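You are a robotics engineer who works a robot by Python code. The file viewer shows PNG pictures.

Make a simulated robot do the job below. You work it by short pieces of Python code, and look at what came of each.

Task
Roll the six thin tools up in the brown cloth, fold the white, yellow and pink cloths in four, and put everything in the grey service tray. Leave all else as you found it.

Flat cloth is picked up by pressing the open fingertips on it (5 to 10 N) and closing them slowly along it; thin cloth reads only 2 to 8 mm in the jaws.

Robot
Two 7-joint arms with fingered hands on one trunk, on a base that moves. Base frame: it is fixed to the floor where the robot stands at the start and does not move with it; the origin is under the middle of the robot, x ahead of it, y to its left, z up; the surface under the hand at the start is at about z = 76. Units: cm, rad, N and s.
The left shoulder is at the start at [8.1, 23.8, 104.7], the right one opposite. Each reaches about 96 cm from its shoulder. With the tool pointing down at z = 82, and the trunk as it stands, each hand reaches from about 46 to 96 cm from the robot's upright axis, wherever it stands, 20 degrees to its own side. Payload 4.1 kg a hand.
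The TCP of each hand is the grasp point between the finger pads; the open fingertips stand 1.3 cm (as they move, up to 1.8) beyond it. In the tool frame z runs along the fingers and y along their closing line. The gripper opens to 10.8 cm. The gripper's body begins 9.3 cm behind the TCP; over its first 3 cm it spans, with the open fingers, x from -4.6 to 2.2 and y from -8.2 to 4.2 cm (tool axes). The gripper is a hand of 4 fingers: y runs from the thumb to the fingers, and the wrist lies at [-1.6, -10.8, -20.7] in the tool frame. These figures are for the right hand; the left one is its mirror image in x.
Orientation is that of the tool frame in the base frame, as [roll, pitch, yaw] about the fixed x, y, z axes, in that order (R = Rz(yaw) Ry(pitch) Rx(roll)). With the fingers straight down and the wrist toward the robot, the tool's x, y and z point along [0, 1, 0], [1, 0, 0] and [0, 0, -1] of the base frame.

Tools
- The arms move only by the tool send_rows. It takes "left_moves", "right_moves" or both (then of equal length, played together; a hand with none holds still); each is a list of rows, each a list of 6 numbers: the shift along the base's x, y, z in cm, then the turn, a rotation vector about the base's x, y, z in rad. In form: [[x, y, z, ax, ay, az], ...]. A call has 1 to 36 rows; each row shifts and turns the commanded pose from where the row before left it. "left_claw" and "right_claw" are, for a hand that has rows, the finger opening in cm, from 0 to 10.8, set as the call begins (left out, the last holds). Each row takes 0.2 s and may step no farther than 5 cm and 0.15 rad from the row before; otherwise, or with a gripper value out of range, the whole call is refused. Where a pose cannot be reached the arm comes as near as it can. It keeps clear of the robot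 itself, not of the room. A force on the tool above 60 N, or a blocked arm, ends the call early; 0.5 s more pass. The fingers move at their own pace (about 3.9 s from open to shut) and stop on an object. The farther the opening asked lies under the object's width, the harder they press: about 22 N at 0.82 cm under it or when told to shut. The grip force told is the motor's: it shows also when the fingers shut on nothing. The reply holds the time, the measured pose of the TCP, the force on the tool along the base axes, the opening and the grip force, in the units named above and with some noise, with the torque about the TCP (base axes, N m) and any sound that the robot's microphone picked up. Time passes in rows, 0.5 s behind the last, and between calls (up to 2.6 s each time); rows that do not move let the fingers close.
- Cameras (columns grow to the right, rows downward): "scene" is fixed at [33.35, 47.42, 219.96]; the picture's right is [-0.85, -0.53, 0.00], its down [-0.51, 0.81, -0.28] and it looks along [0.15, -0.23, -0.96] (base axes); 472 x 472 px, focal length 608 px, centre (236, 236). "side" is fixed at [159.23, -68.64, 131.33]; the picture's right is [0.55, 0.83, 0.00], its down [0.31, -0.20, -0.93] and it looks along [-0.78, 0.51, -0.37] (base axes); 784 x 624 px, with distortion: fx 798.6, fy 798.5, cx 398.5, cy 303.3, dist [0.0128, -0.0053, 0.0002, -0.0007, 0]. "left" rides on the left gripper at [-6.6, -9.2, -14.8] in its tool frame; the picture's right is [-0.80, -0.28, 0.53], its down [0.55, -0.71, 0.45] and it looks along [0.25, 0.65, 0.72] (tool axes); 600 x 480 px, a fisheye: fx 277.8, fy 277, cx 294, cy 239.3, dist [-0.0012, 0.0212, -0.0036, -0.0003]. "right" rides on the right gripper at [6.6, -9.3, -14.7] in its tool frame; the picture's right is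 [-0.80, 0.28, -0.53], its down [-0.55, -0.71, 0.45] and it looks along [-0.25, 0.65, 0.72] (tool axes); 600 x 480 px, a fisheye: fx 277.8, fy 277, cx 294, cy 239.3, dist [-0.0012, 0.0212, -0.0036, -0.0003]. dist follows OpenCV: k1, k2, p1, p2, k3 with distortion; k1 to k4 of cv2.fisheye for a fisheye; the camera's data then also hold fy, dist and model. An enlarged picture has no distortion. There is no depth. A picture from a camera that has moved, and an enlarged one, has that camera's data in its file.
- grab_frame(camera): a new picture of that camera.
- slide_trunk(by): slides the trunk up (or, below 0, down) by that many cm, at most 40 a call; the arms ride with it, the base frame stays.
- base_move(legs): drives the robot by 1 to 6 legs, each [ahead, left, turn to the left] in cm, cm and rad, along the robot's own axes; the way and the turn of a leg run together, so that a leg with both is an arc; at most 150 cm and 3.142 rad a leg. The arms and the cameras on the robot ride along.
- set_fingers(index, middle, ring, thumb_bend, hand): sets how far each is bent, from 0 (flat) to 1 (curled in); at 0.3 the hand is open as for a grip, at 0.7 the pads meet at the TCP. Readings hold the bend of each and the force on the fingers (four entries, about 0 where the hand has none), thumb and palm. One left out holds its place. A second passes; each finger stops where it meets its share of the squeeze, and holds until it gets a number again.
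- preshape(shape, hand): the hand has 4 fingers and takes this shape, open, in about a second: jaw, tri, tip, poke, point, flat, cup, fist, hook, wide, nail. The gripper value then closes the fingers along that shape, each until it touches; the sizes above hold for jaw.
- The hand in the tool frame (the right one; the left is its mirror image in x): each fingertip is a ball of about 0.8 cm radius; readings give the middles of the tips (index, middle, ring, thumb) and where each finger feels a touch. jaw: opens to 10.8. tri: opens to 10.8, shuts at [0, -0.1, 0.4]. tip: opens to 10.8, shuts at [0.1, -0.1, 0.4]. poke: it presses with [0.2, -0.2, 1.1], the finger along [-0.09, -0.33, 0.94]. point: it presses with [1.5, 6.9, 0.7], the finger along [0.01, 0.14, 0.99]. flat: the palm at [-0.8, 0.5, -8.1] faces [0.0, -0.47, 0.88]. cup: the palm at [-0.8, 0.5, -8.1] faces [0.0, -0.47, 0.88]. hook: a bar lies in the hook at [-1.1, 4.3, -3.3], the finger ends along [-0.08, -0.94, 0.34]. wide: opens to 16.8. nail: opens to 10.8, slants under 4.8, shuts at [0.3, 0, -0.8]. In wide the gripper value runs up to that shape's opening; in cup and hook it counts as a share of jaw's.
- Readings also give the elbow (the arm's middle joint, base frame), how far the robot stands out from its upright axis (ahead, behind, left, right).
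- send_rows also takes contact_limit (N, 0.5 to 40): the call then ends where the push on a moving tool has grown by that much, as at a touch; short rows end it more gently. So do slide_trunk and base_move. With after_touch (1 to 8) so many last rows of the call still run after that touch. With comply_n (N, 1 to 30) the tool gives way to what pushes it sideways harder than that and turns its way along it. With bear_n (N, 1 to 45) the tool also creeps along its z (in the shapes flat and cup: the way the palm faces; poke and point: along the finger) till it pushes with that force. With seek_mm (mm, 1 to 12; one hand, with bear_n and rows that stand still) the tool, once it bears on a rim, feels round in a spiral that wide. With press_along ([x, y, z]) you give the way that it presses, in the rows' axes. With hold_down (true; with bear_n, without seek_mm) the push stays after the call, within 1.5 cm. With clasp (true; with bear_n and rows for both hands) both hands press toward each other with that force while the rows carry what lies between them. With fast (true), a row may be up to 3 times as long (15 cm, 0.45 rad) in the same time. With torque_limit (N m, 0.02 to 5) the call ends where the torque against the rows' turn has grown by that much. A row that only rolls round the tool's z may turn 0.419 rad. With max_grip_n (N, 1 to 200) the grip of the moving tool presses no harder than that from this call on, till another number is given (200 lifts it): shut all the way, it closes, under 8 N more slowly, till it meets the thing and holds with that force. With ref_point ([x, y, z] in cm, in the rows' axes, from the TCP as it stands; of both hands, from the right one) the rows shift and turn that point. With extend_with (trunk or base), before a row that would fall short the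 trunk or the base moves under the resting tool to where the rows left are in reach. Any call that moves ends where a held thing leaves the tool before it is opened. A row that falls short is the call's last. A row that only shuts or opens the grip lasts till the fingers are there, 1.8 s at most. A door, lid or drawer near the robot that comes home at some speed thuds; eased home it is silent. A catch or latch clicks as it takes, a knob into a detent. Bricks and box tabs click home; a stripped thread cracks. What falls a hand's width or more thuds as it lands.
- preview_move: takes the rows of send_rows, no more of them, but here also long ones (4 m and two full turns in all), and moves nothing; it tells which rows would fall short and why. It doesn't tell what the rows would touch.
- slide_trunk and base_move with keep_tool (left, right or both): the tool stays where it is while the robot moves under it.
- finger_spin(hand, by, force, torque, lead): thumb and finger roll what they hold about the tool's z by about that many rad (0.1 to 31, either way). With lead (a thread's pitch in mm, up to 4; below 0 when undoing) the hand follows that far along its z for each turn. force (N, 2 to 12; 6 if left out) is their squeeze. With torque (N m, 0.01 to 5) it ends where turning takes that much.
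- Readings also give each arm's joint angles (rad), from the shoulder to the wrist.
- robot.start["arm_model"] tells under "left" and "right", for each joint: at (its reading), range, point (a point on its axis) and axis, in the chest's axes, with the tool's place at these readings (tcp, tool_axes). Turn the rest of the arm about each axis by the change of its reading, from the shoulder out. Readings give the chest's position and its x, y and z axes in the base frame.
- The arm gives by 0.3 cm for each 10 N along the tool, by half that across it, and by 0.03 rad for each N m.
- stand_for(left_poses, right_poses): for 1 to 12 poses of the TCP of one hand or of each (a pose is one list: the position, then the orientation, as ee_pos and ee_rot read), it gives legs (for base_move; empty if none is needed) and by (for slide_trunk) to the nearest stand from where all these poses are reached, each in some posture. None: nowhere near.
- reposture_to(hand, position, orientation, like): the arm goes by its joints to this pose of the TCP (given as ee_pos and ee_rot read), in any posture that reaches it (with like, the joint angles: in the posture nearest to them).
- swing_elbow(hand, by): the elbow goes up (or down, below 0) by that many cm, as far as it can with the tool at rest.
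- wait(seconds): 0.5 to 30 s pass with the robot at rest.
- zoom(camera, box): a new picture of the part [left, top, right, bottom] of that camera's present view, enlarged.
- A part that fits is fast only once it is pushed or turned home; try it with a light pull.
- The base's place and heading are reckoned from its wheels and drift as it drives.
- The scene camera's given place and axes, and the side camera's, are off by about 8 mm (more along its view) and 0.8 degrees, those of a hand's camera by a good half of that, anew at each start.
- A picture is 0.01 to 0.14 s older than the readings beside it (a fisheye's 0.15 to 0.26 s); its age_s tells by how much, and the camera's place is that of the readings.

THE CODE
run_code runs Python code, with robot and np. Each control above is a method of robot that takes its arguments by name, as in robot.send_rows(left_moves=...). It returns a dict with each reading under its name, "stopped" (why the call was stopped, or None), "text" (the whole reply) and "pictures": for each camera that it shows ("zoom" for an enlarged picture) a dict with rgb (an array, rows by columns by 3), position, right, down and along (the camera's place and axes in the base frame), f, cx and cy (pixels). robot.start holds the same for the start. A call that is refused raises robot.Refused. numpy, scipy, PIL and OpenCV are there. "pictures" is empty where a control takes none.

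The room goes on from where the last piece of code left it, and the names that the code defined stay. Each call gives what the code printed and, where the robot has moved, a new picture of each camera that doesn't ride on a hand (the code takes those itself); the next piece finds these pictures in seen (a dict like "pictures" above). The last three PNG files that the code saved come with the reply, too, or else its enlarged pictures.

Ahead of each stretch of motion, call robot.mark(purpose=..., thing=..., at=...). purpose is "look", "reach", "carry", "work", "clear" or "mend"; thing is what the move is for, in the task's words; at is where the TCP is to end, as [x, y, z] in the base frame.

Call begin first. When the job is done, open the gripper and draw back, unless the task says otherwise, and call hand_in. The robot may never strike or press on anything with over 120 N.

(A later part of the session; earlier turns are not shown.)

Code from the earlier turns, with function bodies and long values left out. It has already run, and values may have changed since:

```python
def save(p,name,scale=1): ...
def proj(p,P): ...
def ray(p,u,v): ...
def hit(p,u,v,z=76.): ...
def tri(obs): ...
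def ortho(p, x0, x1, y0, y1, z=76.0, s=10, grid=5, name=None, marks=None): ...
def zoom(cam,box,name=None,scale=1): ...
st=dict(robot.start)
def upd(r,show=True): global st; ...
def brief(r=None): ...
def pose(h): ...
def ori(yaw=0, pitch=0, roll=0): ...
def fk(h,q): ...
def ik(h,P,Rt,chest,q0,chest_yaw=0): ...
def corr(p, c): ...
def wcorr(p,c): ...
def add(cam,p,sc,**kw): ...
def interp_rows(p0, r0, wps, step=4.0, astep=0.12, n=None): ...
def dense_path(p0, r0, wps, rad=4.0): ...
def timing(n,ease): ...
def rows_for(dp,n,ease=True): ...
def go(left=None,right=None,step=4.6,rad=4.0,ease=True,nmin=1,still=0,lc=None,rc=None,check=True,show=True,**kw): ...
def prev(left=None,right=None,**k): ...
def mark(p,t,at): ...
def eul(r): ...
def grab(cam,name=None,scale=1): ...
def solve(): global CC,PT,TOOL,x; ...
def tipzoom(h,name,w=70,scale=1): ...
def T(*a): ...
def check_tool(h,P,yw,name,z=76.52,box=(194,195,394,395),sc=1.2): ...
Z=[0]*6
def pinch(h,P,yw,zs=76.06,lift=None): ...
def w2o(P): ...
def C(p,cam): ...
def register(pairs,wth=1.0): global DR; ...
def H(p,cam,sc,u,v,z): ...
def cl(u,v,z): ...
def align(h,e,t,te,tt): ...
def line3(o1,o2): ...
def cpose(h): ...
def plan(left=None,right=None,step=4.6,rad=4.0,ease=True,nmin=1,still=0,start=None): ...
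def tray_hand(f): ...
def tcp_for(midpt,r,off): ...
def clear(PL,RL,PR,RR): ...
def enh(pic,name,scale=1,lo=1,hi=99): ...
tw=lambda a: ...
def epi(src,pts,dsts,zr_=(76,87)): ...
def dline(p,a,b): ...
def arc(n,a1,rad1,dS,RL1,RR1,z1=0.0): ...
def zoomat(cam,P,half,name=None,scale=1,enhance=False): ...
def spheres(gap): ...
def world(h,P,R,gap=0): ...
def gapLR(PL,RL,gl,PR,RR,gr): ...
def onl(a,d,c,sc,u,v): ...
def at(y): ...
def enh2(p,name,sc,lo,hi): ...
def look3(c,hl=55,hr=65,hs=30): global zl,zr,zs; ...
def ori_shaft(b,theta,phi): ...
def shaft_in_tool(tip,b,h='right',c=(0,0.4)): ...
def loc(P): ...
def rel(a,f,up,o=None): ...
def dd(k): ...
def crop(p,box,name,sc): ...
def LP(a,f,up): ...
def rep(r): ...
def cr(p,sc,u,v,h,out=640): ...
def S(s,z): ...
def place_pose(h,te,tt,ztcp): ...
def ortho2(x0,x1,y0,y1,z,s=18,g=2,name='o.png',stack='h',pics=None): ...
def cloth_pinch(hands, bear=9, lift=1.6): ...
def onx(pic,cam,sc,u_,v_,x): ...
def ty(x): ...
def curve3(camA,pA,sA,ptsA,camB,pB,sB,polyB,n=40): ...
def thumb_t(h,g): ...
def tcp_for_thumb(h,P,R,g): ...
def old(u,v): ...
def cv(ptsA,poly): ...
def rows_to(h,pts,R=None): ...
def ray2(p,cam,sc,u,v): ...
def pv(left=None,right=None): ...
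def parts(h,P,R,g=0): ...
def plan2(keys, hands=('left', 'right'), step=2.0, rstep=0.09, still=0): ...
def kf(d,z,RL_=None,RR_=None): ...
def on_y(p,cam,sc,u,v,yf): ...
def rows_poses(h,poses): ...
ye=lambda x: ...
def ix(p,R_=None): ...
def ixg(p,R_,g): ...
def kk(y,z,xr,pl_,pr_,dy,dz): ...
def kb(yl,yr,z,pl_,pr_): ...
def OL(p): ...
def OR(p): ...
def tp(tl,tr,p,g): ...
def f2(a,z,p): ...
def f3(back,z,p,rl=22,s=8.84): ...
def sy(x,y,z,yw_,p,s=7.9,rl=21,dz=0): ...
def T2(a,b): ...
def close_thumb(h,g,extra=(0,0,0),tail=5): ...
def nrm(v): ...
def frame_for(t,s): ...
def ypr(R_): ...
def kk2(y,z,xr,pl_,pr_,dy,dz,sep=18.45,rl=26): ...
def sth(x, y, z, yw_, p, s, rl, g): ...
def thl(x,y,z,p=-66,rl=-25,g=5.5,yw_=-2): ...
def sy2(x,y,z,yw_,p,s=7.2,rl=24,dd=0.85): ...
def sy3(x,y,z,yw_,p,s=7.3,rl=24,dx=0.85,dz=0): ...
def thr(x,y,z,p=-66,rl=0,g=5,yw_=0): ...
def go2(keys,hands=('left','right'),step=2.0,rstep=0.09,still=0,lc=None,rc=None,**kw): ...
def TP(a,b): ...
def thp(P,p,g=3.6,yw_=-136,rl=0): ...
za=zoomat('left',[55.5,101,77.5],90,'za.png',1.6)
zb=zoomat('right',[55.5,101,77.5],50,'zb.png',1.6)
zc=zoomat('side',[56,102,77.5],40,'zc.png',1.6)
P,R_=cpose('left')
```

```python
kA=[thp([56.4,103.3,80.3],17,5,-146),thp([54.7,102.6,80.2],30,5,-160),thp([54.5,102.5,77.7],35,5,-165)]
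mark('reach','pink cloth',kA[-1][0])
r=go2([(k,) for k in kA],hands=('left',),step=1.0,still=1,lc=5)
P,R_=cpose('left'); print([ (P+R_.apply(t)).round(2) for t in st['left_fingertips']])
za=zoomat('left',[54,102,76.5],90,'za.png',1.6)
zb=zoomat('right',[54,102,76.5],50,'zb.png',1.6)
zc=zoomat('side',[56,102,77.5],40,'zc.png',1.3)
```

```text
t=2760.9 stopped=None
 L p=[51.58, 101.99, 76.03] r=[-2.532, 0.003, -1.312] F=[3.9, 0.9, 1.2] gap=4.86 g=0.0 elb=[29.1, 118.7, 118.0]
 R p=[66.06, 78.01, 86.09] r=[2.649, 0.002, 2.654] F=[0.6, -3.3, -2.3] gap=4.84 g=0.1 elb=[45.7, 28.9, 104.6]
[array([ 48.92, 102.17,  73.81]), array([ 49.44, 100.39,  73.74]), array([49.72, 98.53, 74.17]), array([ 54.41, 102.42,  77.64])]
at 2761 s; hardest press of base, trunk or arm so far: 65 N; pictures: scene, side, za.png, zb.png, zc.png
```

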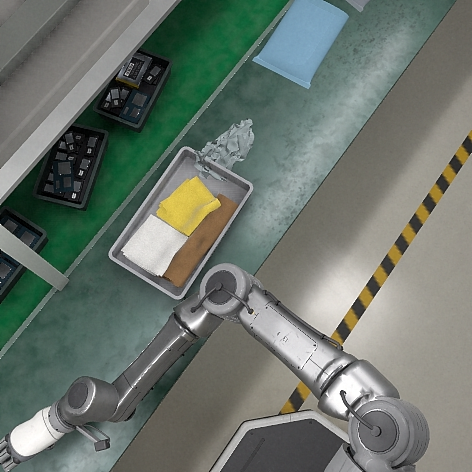

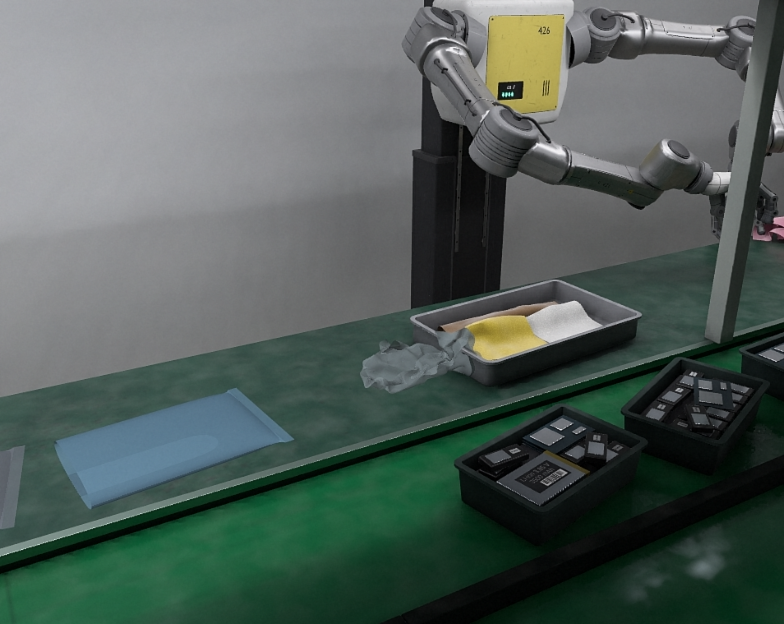

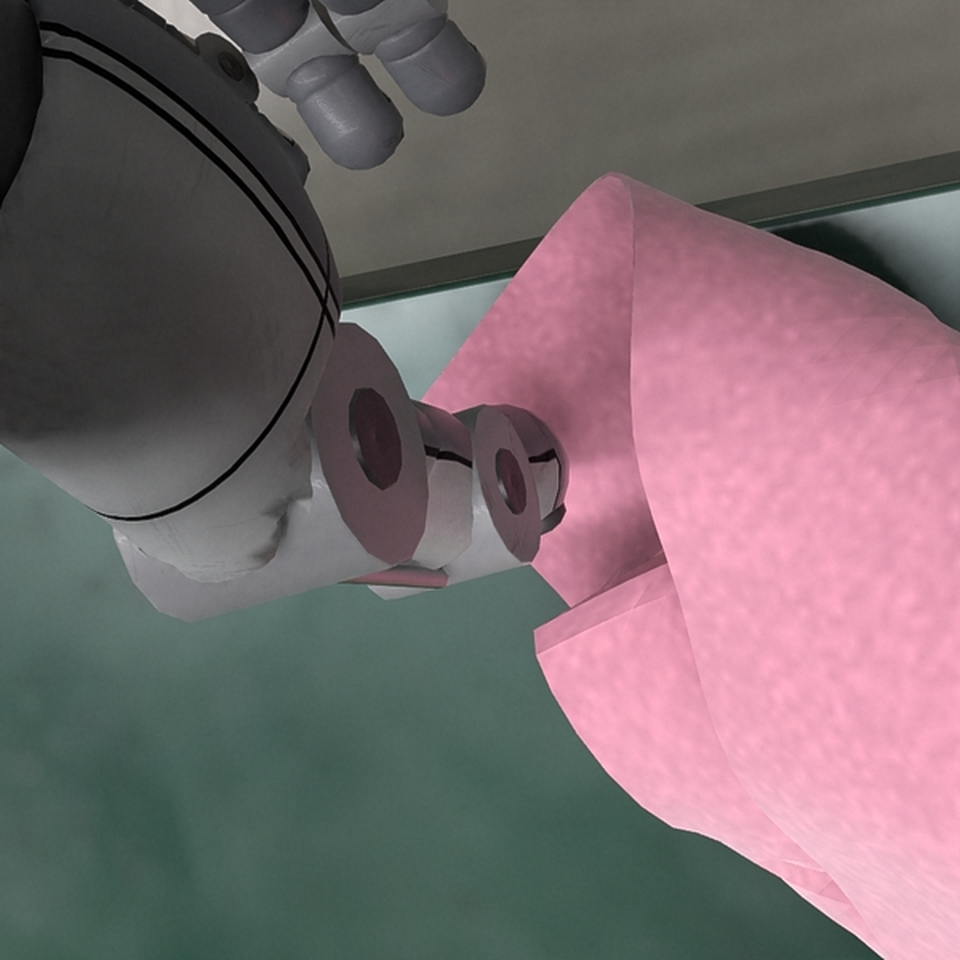

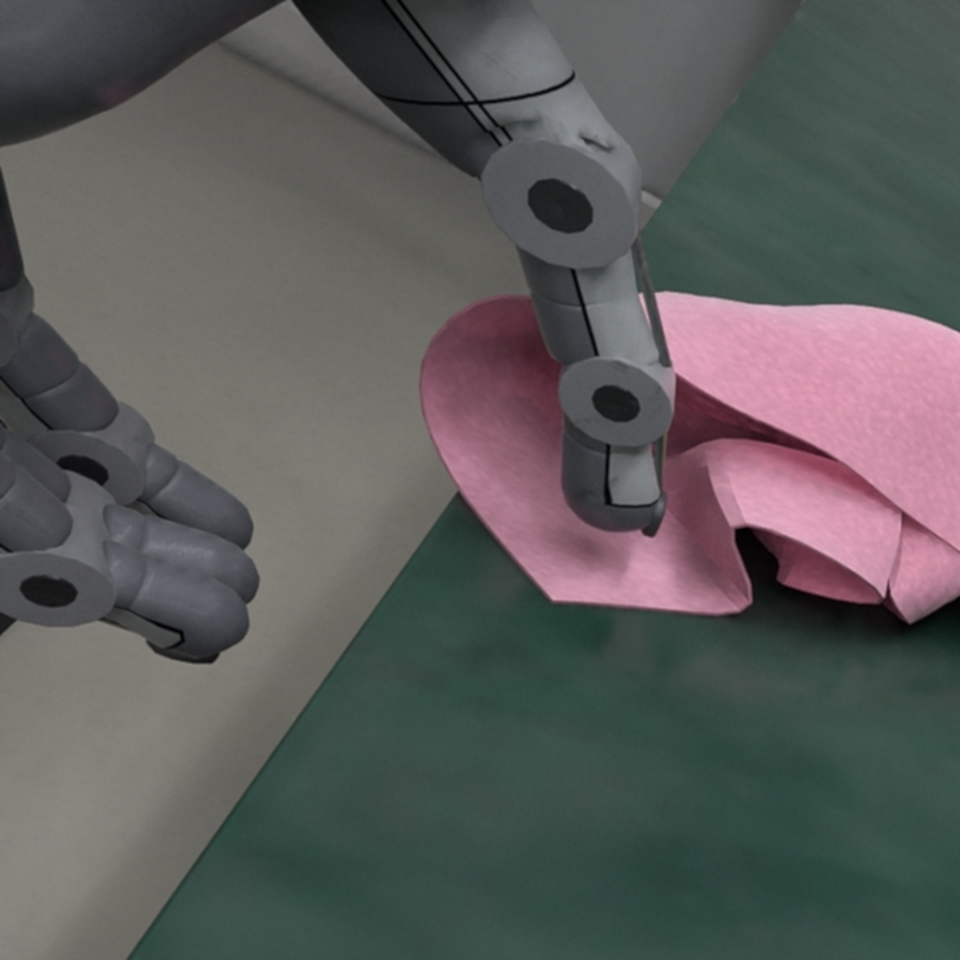

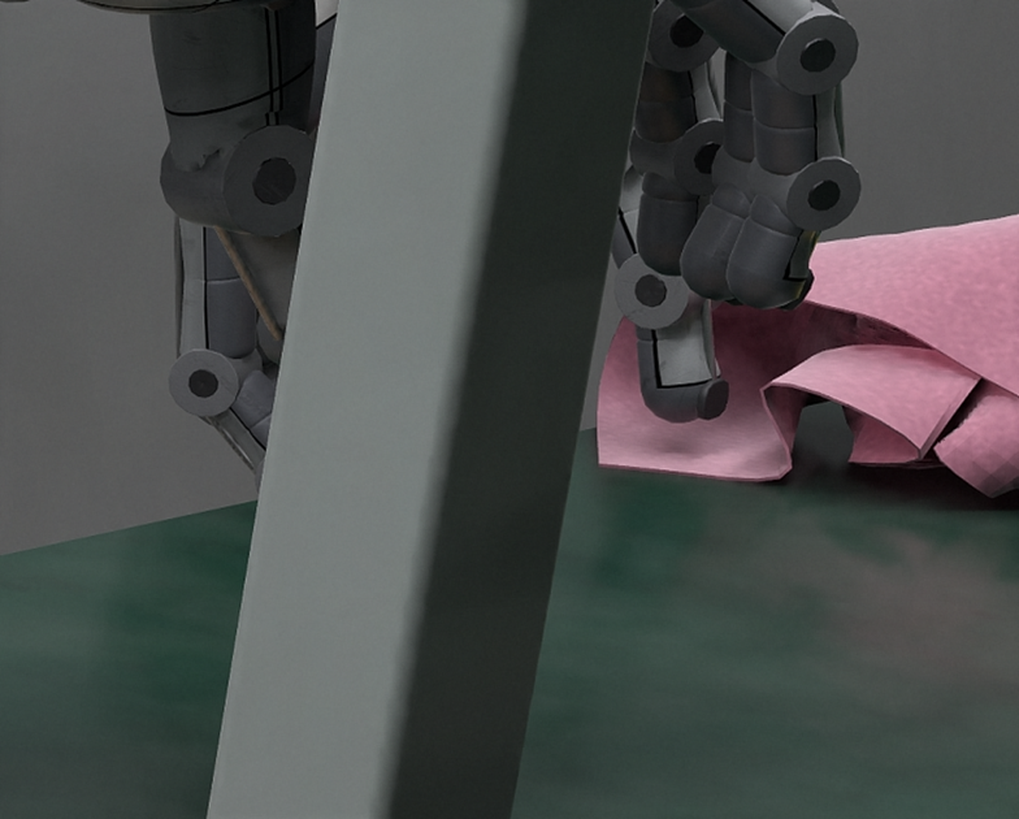

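```python
print(H(zb,'right',1.6,553,601,76.2).round(2), H(zb,'right',1.6,612,485,77.64).round(2))
kA=[thp([55.15,102.6,77.4],32,5,-168),thp([55.25,102.6,76.85],31,5,-169)]
mark('work','pink cloth',kA[-1][0])
r=go2([(k,) for k in kA],hands=('left',),step=0.4,still=2)
P,R_=cpose('left'); print([ (P+R_.apply(t)).round(2) for t in st['left_fingertips']], st['left_finger forces'], st.get('left_mean force'))
```

```text
[54.04 99.89 76.2 ] [ 54.23 102.83  77.64]
t=2762.2 stopped=None
 L p=[52.15, 102.32, 75.43] r=[-2.595, -0.003, -1.372] F=[1.8, 2.1, 2.8] gap=4.94 g=0.1 elb=[29.7, 118.4, 117.3]
 R p=[66.03, 77.99, 86.11] r=[2.649, 0.002, 2.654] F=[0.7, -3.2, -2.3] gap=4.84 g=0.0 elb=[45.7, 28.9, 104.6]
[array([ 49.38, 102.62,  73.37]), array([ 49.79, 100.81,  73.3 ]), array([49.98, 98.95, 73.76]), array([ 55.1 , 102.61,  76.86])] [0.0, 0.0, 0.0, 0.0, 0.0, 0.1] [1.93, 2.17, 3.13]
at 2762 s; hardest press of base, trunk or arm so far: 65 N; pictures: scene, side
```

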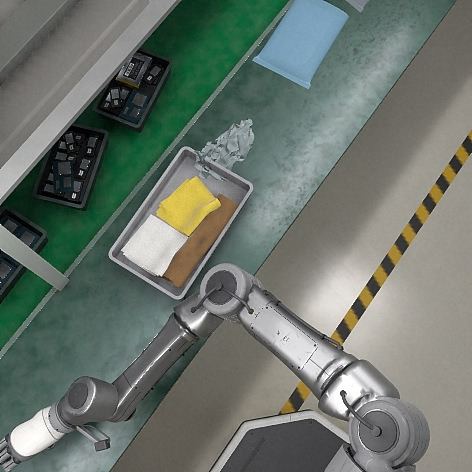

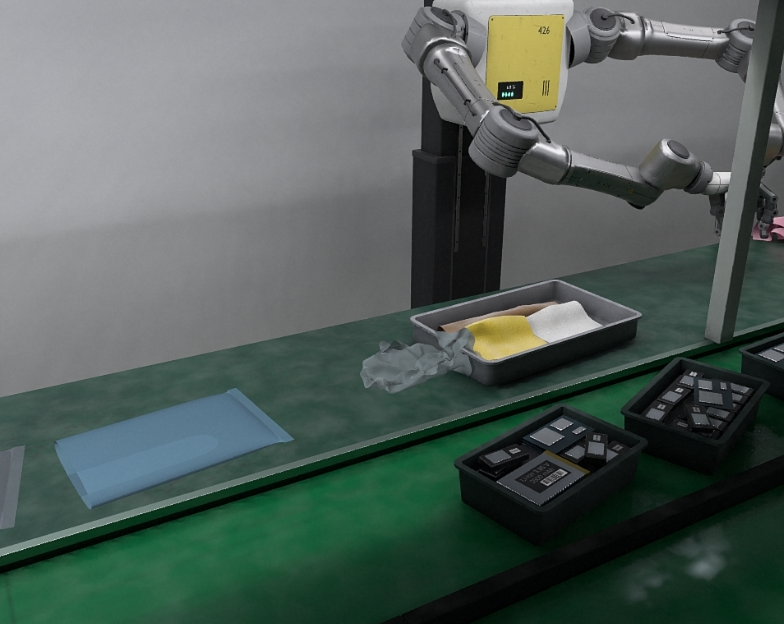

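```python
r=upd(robot.send_rows(left_moves=[[0.08,0,-0.12,0,0,0]]*2+[Z]*2))
P,R_=cpose('left'); print([ (P+R_.apply(t)).round(2) for t in st['left_fingertips']], st['left_finger forces'], st.get('left_mean force'), st.get('left_touch'))
za=zoomat('left',[54,102,76.5],90,'za.png',1.2)
zb=zoomat('right',[54,102,76.5],40,'zb.png',1.2)
```

```text
t=2763.1 stopped=None
 L p=[52.26, 102.31, 75.36] r=[-2.592, -0.004, -1.373] F=[-0.4, 3.1, 6.5] gap=4.97 g=0.0 elb=[29.7, 118.3, 117.3]
 R p=[66.02, 78.0, 86.11] r=[2.649, 0.002, 2.654] F=[0.7, -3.4, -2.2] gap=4.84 g=0.1 elb=[45.7, 28.9, 104.6]
[array([ 49.5 , 102.61,  72.96]), array([ 49.9, 100.8,  72.9]), array([50.09, 98.94, 73.36]), array([ 55.2 , 102.6 ,  76.47])] [0.0, 0.0, 0.0, 0.1, 0.1, 0.0] [-0.28, 3.12, 6.59] [None, None, None, [-0.35, -1.46, 1.37]]
at 2763 s; hardest press of base, trunk or arm so far: 65 N; pictures: scene, side, za.png, zb.png
```

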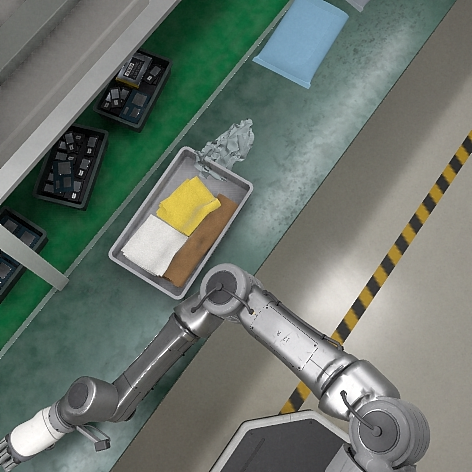

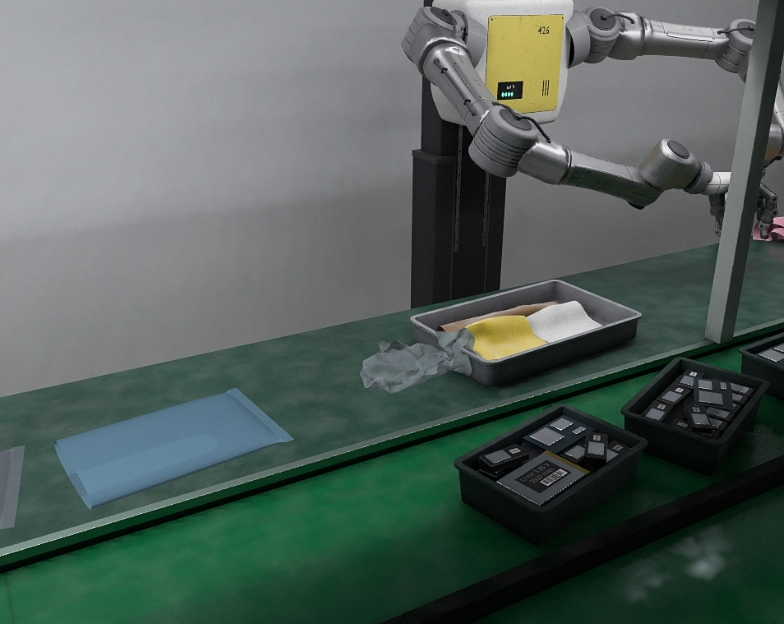

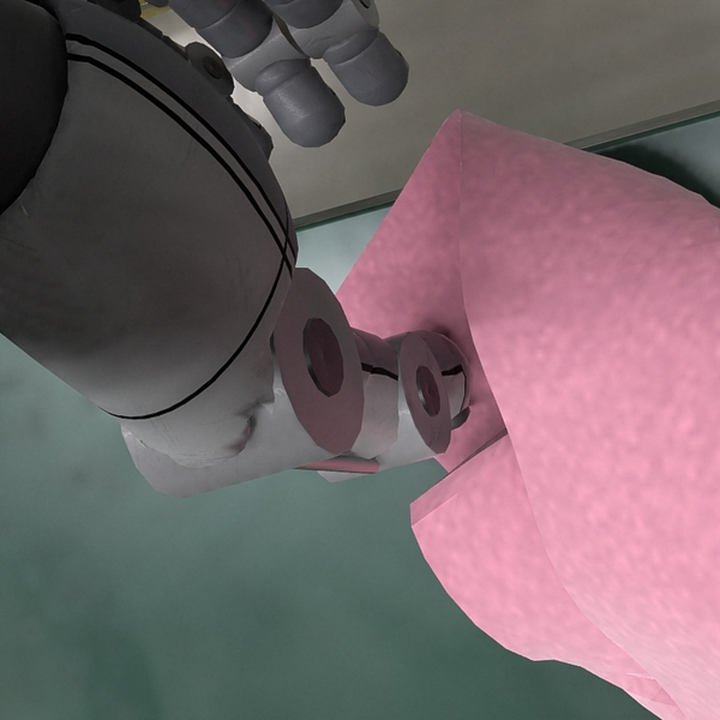

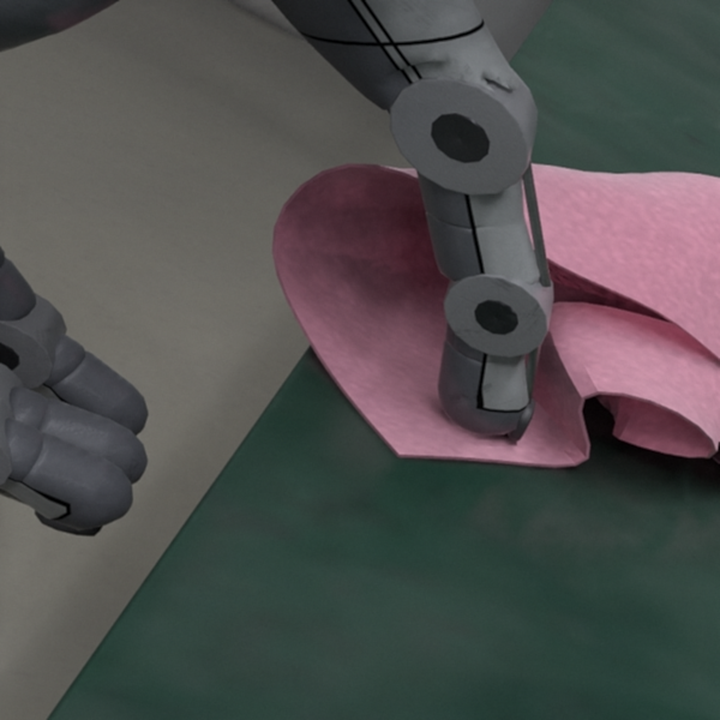

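```python
mark('work','pink cloth',[49.3,101.9,75.3])
r=upd(robot.send_rows(left_moves=[[-0.37,-0.05,0,0,0,0]]*8+[Z]*2))
P,R_=pose('left'); print([ (P+R_.apply(t)).round(2) for t in st['left_fingertips']], st.get('left_mean force'), st.get('left_touch'))
za=zoomat('left',[51,102,76.5],90,'za.png',1.3)
zb=zoomat('right',[51,102,76.5],40,'zb.png',1.3)
```

```text
t=2765.2 stopped=None
 L p=[49.52, 101.87, 75.3] r=[-2.59, -0.004, -1.373] F=[7.5, 2.3, 6.4] gap=5.07 g=0.0 elb=[28.4, 119.0, 117.9]
 R p=[66.05, 77.99, 86.09] r=[2.649, 0.0, 2.655] F=[0.7, -3.4, -2.2] gap=4.84 g=0.1 elb=[45.7, 28.9, 104.6]
[array([ 46.76, 102.18,  73.22]), array([ 47.17, 100.36,  73.16]), array([47.35, 98.5 , 73.62]), array([ 52.59, 102.21,  76.81])] [6.9, 2.35, 6.23] [None, None, None, [-0.35, -1.46, 1.37]]
at 2765 s; hardest press of base, trunk or arm so far: 65 N; pictures: scene, side, za.png, zb.png
```

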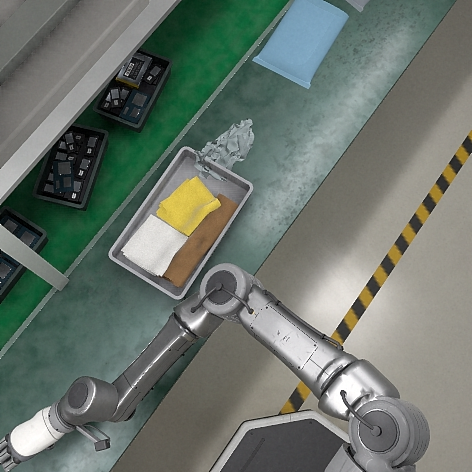

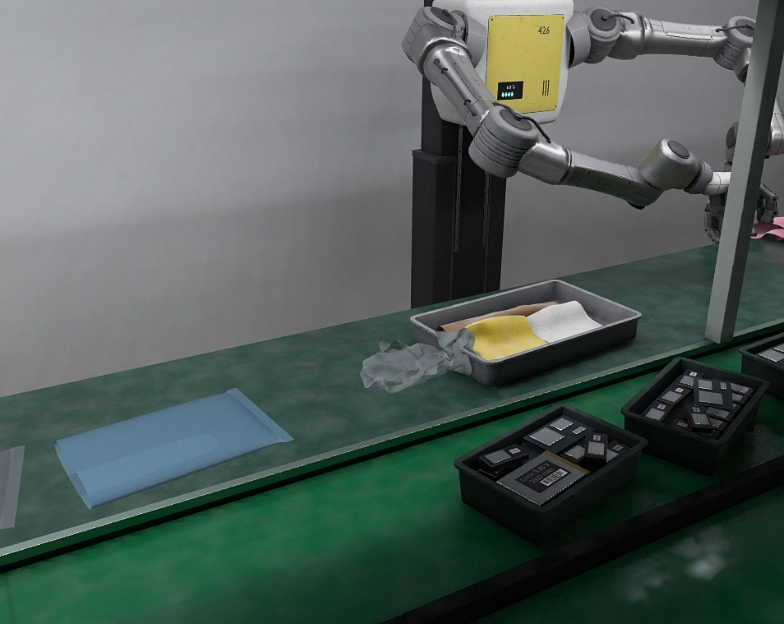

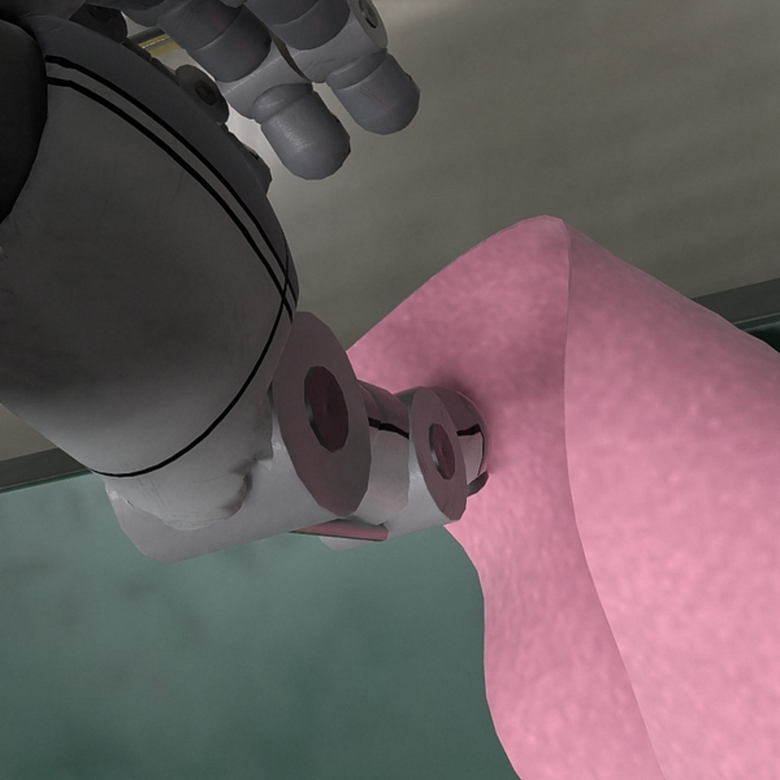

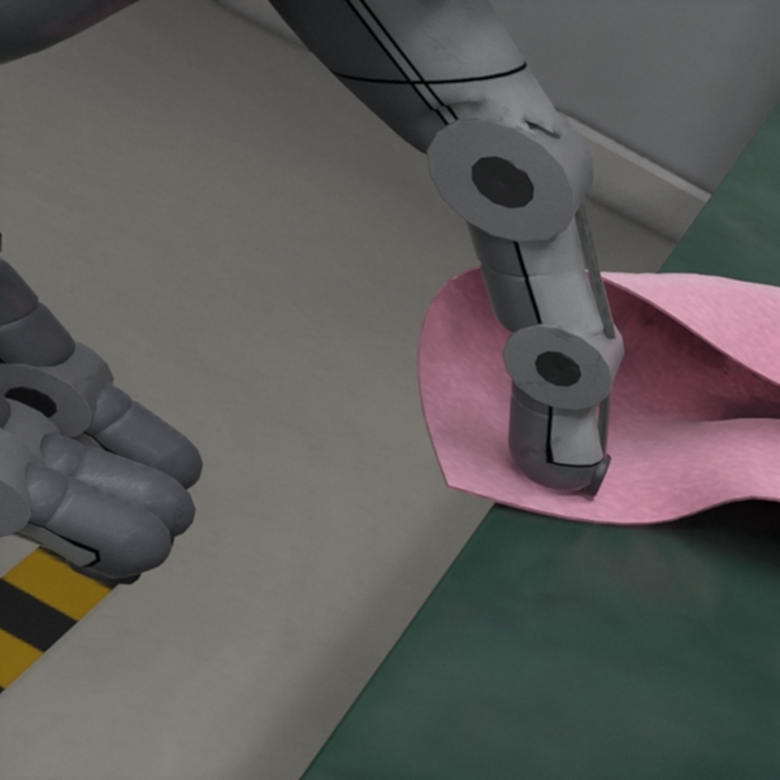

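```python
P0,R0_=pose('left'); P0=P0-np.array([0.2,0.05,0.2])
seq=[([52.1,102.15,76.62],33,4.5),([51.9,102.1,76.65],38,3.9),([51.85,102.1,76.7],43,3.35),([51.85,102.1,76.75],47,2.8),([51.85,102.1,76.8],50,2.25),([51.85,102.1,76.8],50,1.7),([51.8,102.1,76.85],50,1.1),([51.75,102.1,76.95],50,0.55),([51.7,102.1,77.1],50,0)]
rows=[]; p,Rr=P0,R0_
for Pt,pi,g in seq:
    q,Rq=thp(Pt,pi,g,-169); rows.append(list(q-p)+list((Rq*Rr.inv()).as_rotvec())); p,Rr=q,Rq
print(robot.preview_move(left_moves=rows)['text'][:100]); print(np.round(rows,2))
mark('reach','pink cloth',p)
r=upd(robot.send_rows(left_moves=rows+[Z]*5,left_claw=0))
P,R_=pose('left'); print([ (P+R_.apply(t)).round(2) for t in st['left_fingertips']], st.get('left_mean force'), st.get('left_touch'))
za=zoomat('left',[51,102,76.5],80,'za.png',1.3)
zb=zoomat('right',[51,102,76.5],40,'zb.png',1.3)
```

```text
every row is in reach
left fingertips at the last pose, as now bent (base frame): [[49.0, 102.5, 73.
[[-0.01  0.03  0.06  0.01 -0.02 -0.01]
 [ 0.17 -0.02 -0.03  0.02 -0.09 -0.  ]
 [ 0.29  0.02  0.03  0.02 -0.09  0.  ]
 [ 0.3   0.02  0.1   0.01 -0.07  0.  ]
 [ 0.26  0.01  0.16  0.01 -0.05  0.  ]
 [ 0.18 -0.01  0.2   0.    0.    0.  ]
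 [ 0.14 -0.01  0.27  0.    0.    0.  ]
 [ 0.13 -0.01  0.3   0.    0.    0.  ]
 [ 0.13 -0.01  0.35  0.    0.    0.  ]]
t=2768.5 stopped=None
 L p=[50.74, 101.85, 76.54] r=[-2.281, 0.005, -1.382] F=[-1.7, 1.3, -1.0] gap=0.05 g=5.0 elb=[26.7, 119.7, 118.6]
 R p=[66.02, 78.01, 86.11] r=[2.649, 0.002, 2.654] F=[0.7, -3.4, -2.3] gap=4.84 g=0.0 elb=[45.7, 28.9, 104.6]
[array([ 50.9 , 102.72,  76.48]), array([ 51.25, 101.  ,  76.12]), array([51.01, 98.96, 76.19]), array([ 51.93, 102.12,  77.61])] [0.64, 1.25, -0.79] [None, [1.32, -0.13, 1.27], None, None]
at 2768 s; hardest press of base, trunk or arm so far: 65 N; pictures: scene, side, za.png, zb.png
```

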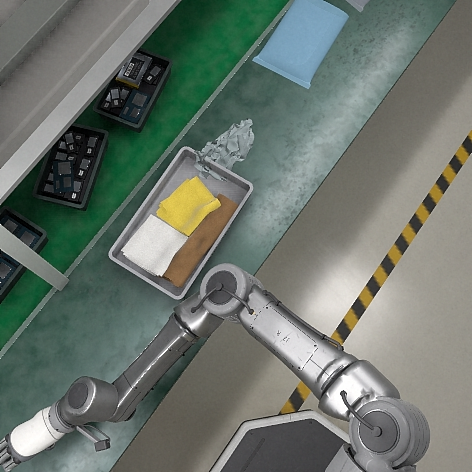

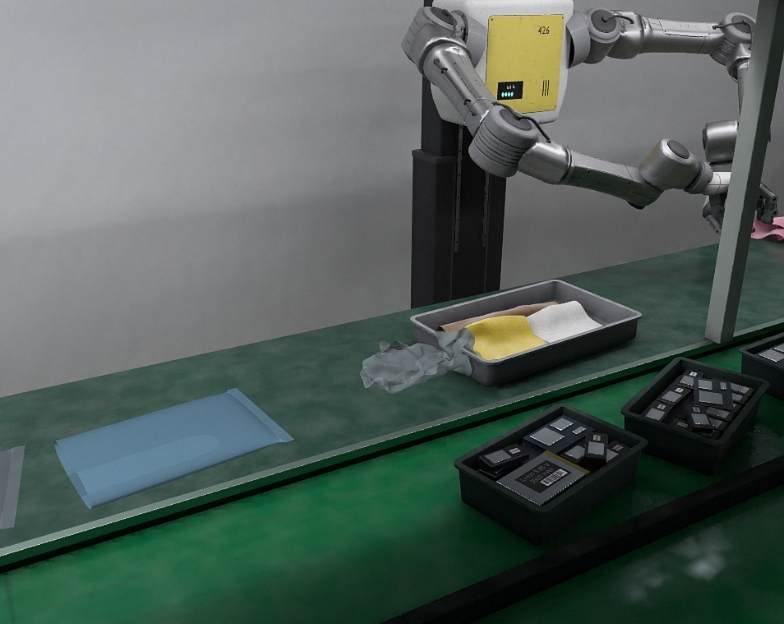

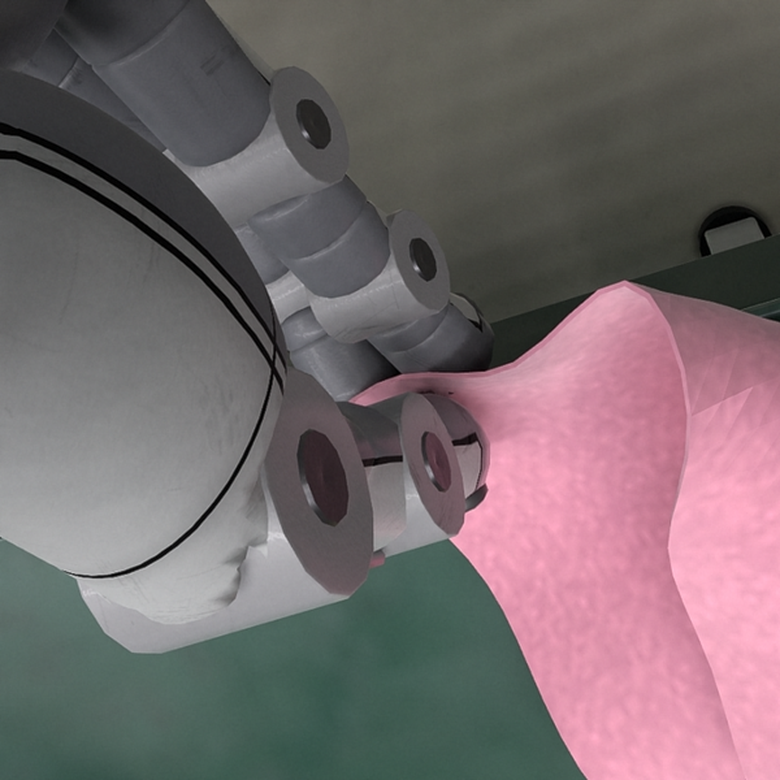

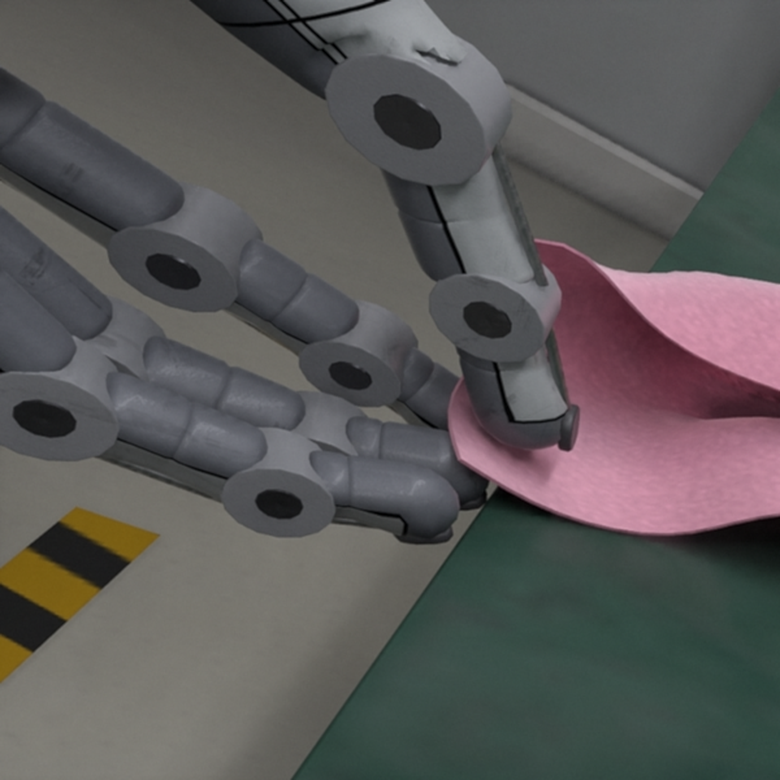

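```python
r=upd(robot.send_rows(left_moves=[[-0.1,0,0.15,0,0,0],[-0.05,0,0.2,0,0,0],[0,0,0.25,0,0,0],[0,0,0.3,0,0,0]]+[Z]*2))
P,R_=pose('left'); print(st['left_fingertips'], st['left_finger forces'], st.get('left_touch'))
za=zoomat('left',[51,102,77.5],80,'za.png',1.3)
zb=zoomat('right',[51,102,77.5],40,'zb.png',1.3)
```

```text
t=2770.2 stopped=None
 L p=[50.81, 101.94, 77.46] r=[-2.278, 0.005, -1.379] F=[4.8, 1.8, -0.6] gap=0.0 g=10.8 elb=[26.4, 119.8, 119.3]
 R p=[66.05, 78.01, 86.09] r=[2.649, 0.002, 2.654] F=[0.7, -3.3, -2.3] gap=4.84 g=0.0 elb=[45.7, 28.9, 104.6]
[[-0.72, -0.11, 0.28], [1.01, -0.19, 0.32], [2.8, 0.24, 0.03], [-0.02, -1.42, 0.19]] [0.0, 0.0, 0.0, 0.0, 0.0, 0.0] [None, [1.32, -0.13, 1.27], None, None]
at 2770 s; hardest press of base, trunk or arm so far: 65 N; pictures: scene, side, za.png, zb.png
```

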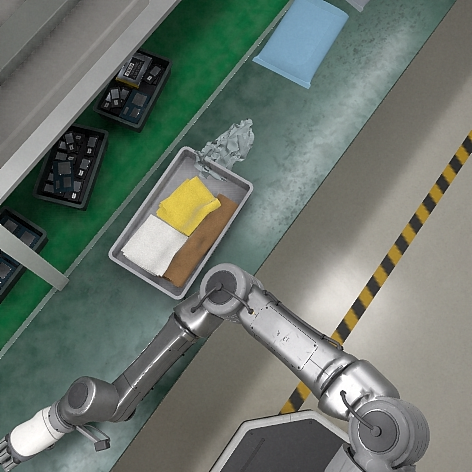

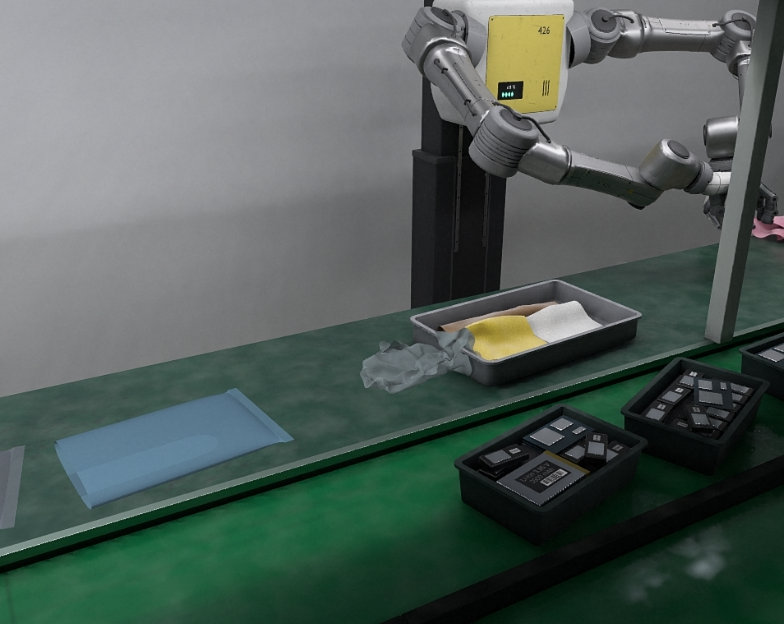

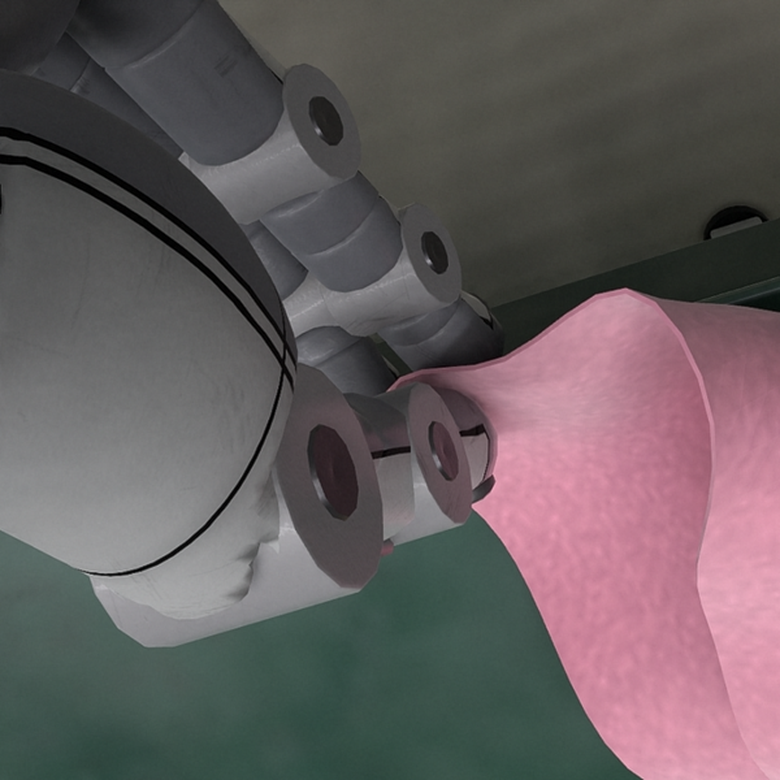

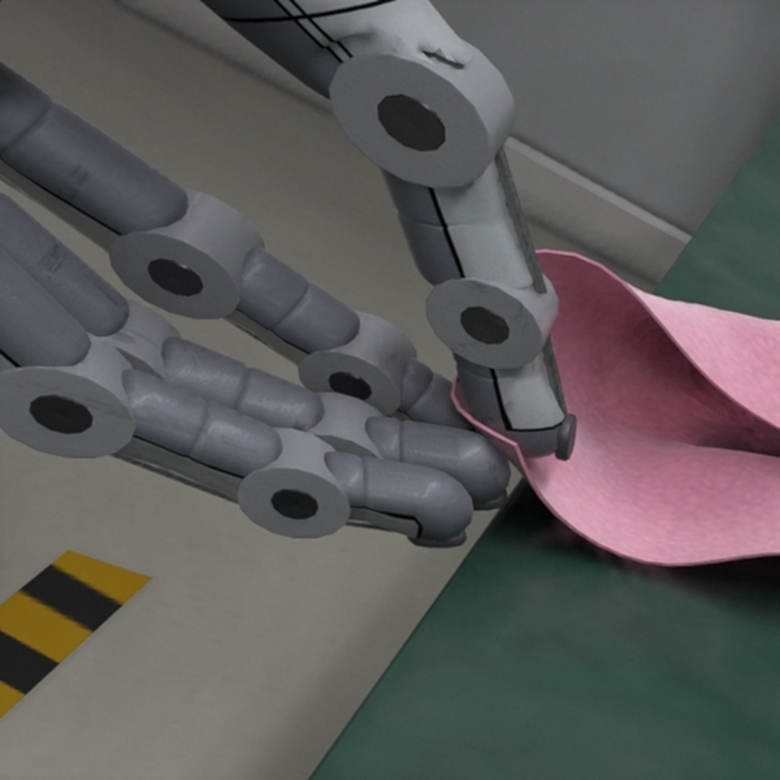

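```python
K=[(([53.5,101.5,85],ori(-160,42,4)),([61,71,88.5],ori(64,-22,-12))),
   (([61,96,97],ori(-128,22,20)),([55,63,92],ori(68,-12,-32))),
   (([68,84,107],ori(-88,6,36)),([53,60,94],ori(70,-5,-45))),
   (([72,71,111],ori(-55,0,44)),([53,60,94.5],ori(70,-3,-48)))]
print([gapLR(np.array(a[0]),a[1],0,np.array(b[0]),b[1],5) for a,b in K])
print(pv(left=[k[0] for k in K],right=[k[1] for k in K]))
mark('carry','pink cloth',K[-1][0][0])
r=go2(K,step=1.8,still=3)
zb=grab('right','zb.png',1.6)
zc=zoomat('side',[70,71,97],110,'zc.png',1.3)
```

```text
[(23.2, 12, 2), (21.9, 11, 2), (20.1, 4, 11), (12.8, 15, 11)]
every row is in reach
t=2778.0 stopped=None
 L p=[71.96, 71.36, 110.95] r=[-3.134, -0.766, 0.592] F=[3.8, 0.7, -0.5] gap=0.0 g=9.6 elb=[46.3, 103.4, 116.9]
 R p=[53.0, 60.01, 94.49] r=[3.064, 0.835, 2.733] F=[0.6, -1.3, -2.5] gap=4.84 g=0.1 elb=[47.6, 23.6, 117.1]
t=2779.3 stopped=None
 L p=[72.08, 70.98, 110.97] r=[-3.134, -0.766, 0.604] F=[3.2, 2.5, 0.1] gap=0.01 g=9.8 elb=[46.6, 102.6, 116.2]
 R p=[53.03, 59.99, 94.47] r=[3.061, 0.834, 2.731] F=[0.5, -1.2, -2.3] gap=4.84 g=0.0 elb=[47.6, 23.6, 117.1]
at 2780 s; hardest press of base, trunk or arm so far: 65 N; pictures: scene, side, zb.png, zc.png
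```

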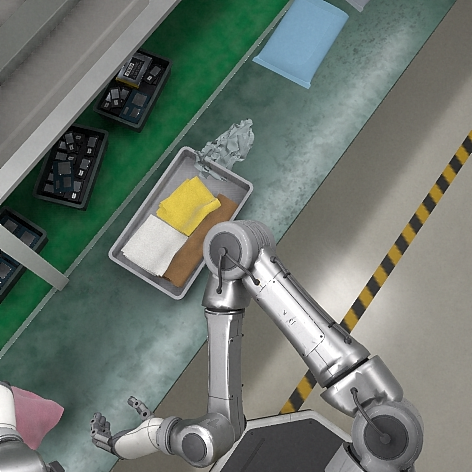

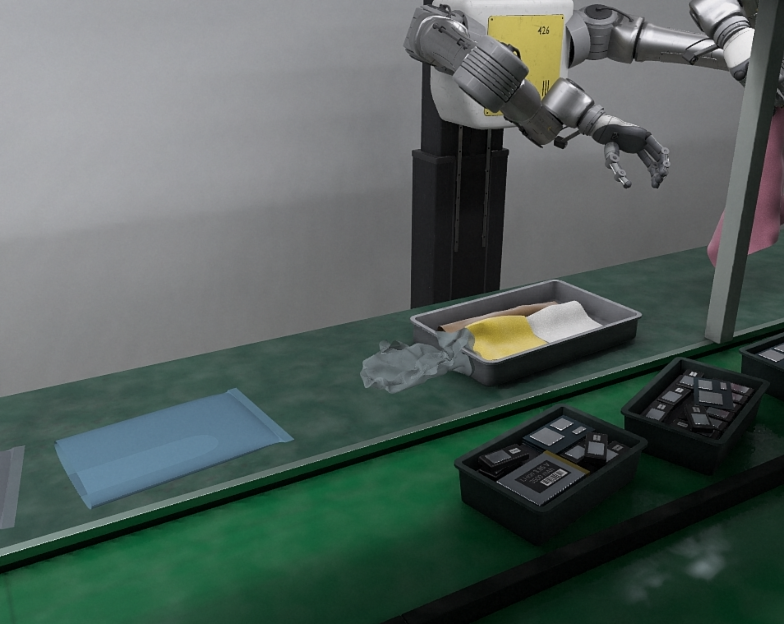

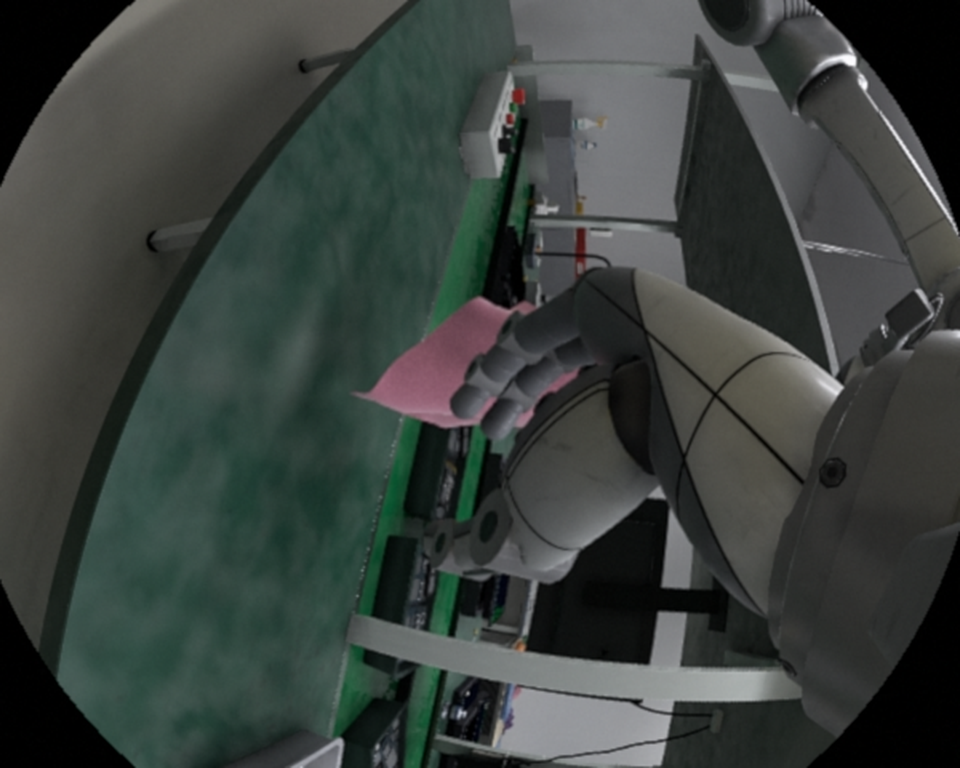

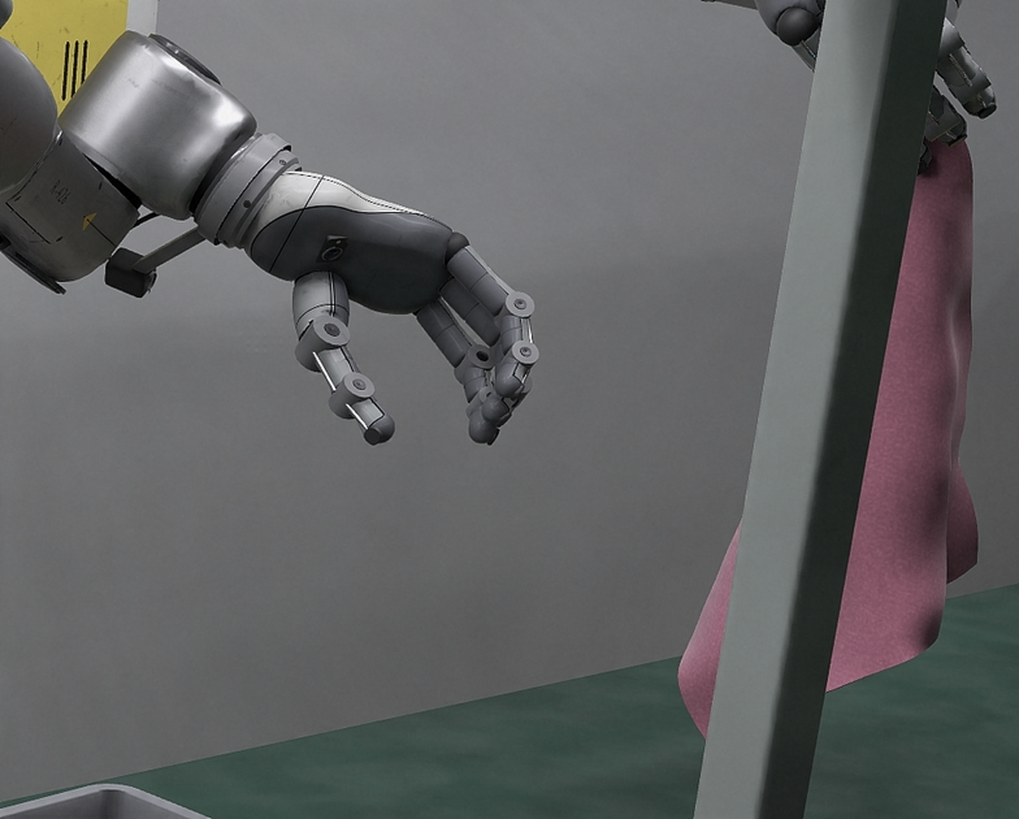

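```python
r=upd(robot.wait(seconds=1.5))
za=zoomat('left',[71,71,92],130,'za.png',1.5)
zb=zoomat('right',[71,71,89],80,'zb.png',1.5)
zs=zoom('scene',[0,360,112,472],'zs.png',1.8)
zc=zoomat('side',[70,71,97],110)
```

```text
t=2783.1 stopped=None
 L p=[72.07, 70.98, 110.97] r=[-3.134, -0.766, 0.604] F=[3.3, 2.6, 0.1] gap=0.01 g=9.9 elb=[46.6, 102.6, 116.2]
 R p=[53.02, 59.99, 94.47] r=[3.063, 0.835, 2.733] F=[0.5, -1.2, -2.3] gap=4.84 g=0.0 elb=[47.6, 23.6, 117.1]
at 2783 s; hardest press of base, trunk or arm so far: 65 N; pictures: scene, side, za.png, zb.png, zs.png
```

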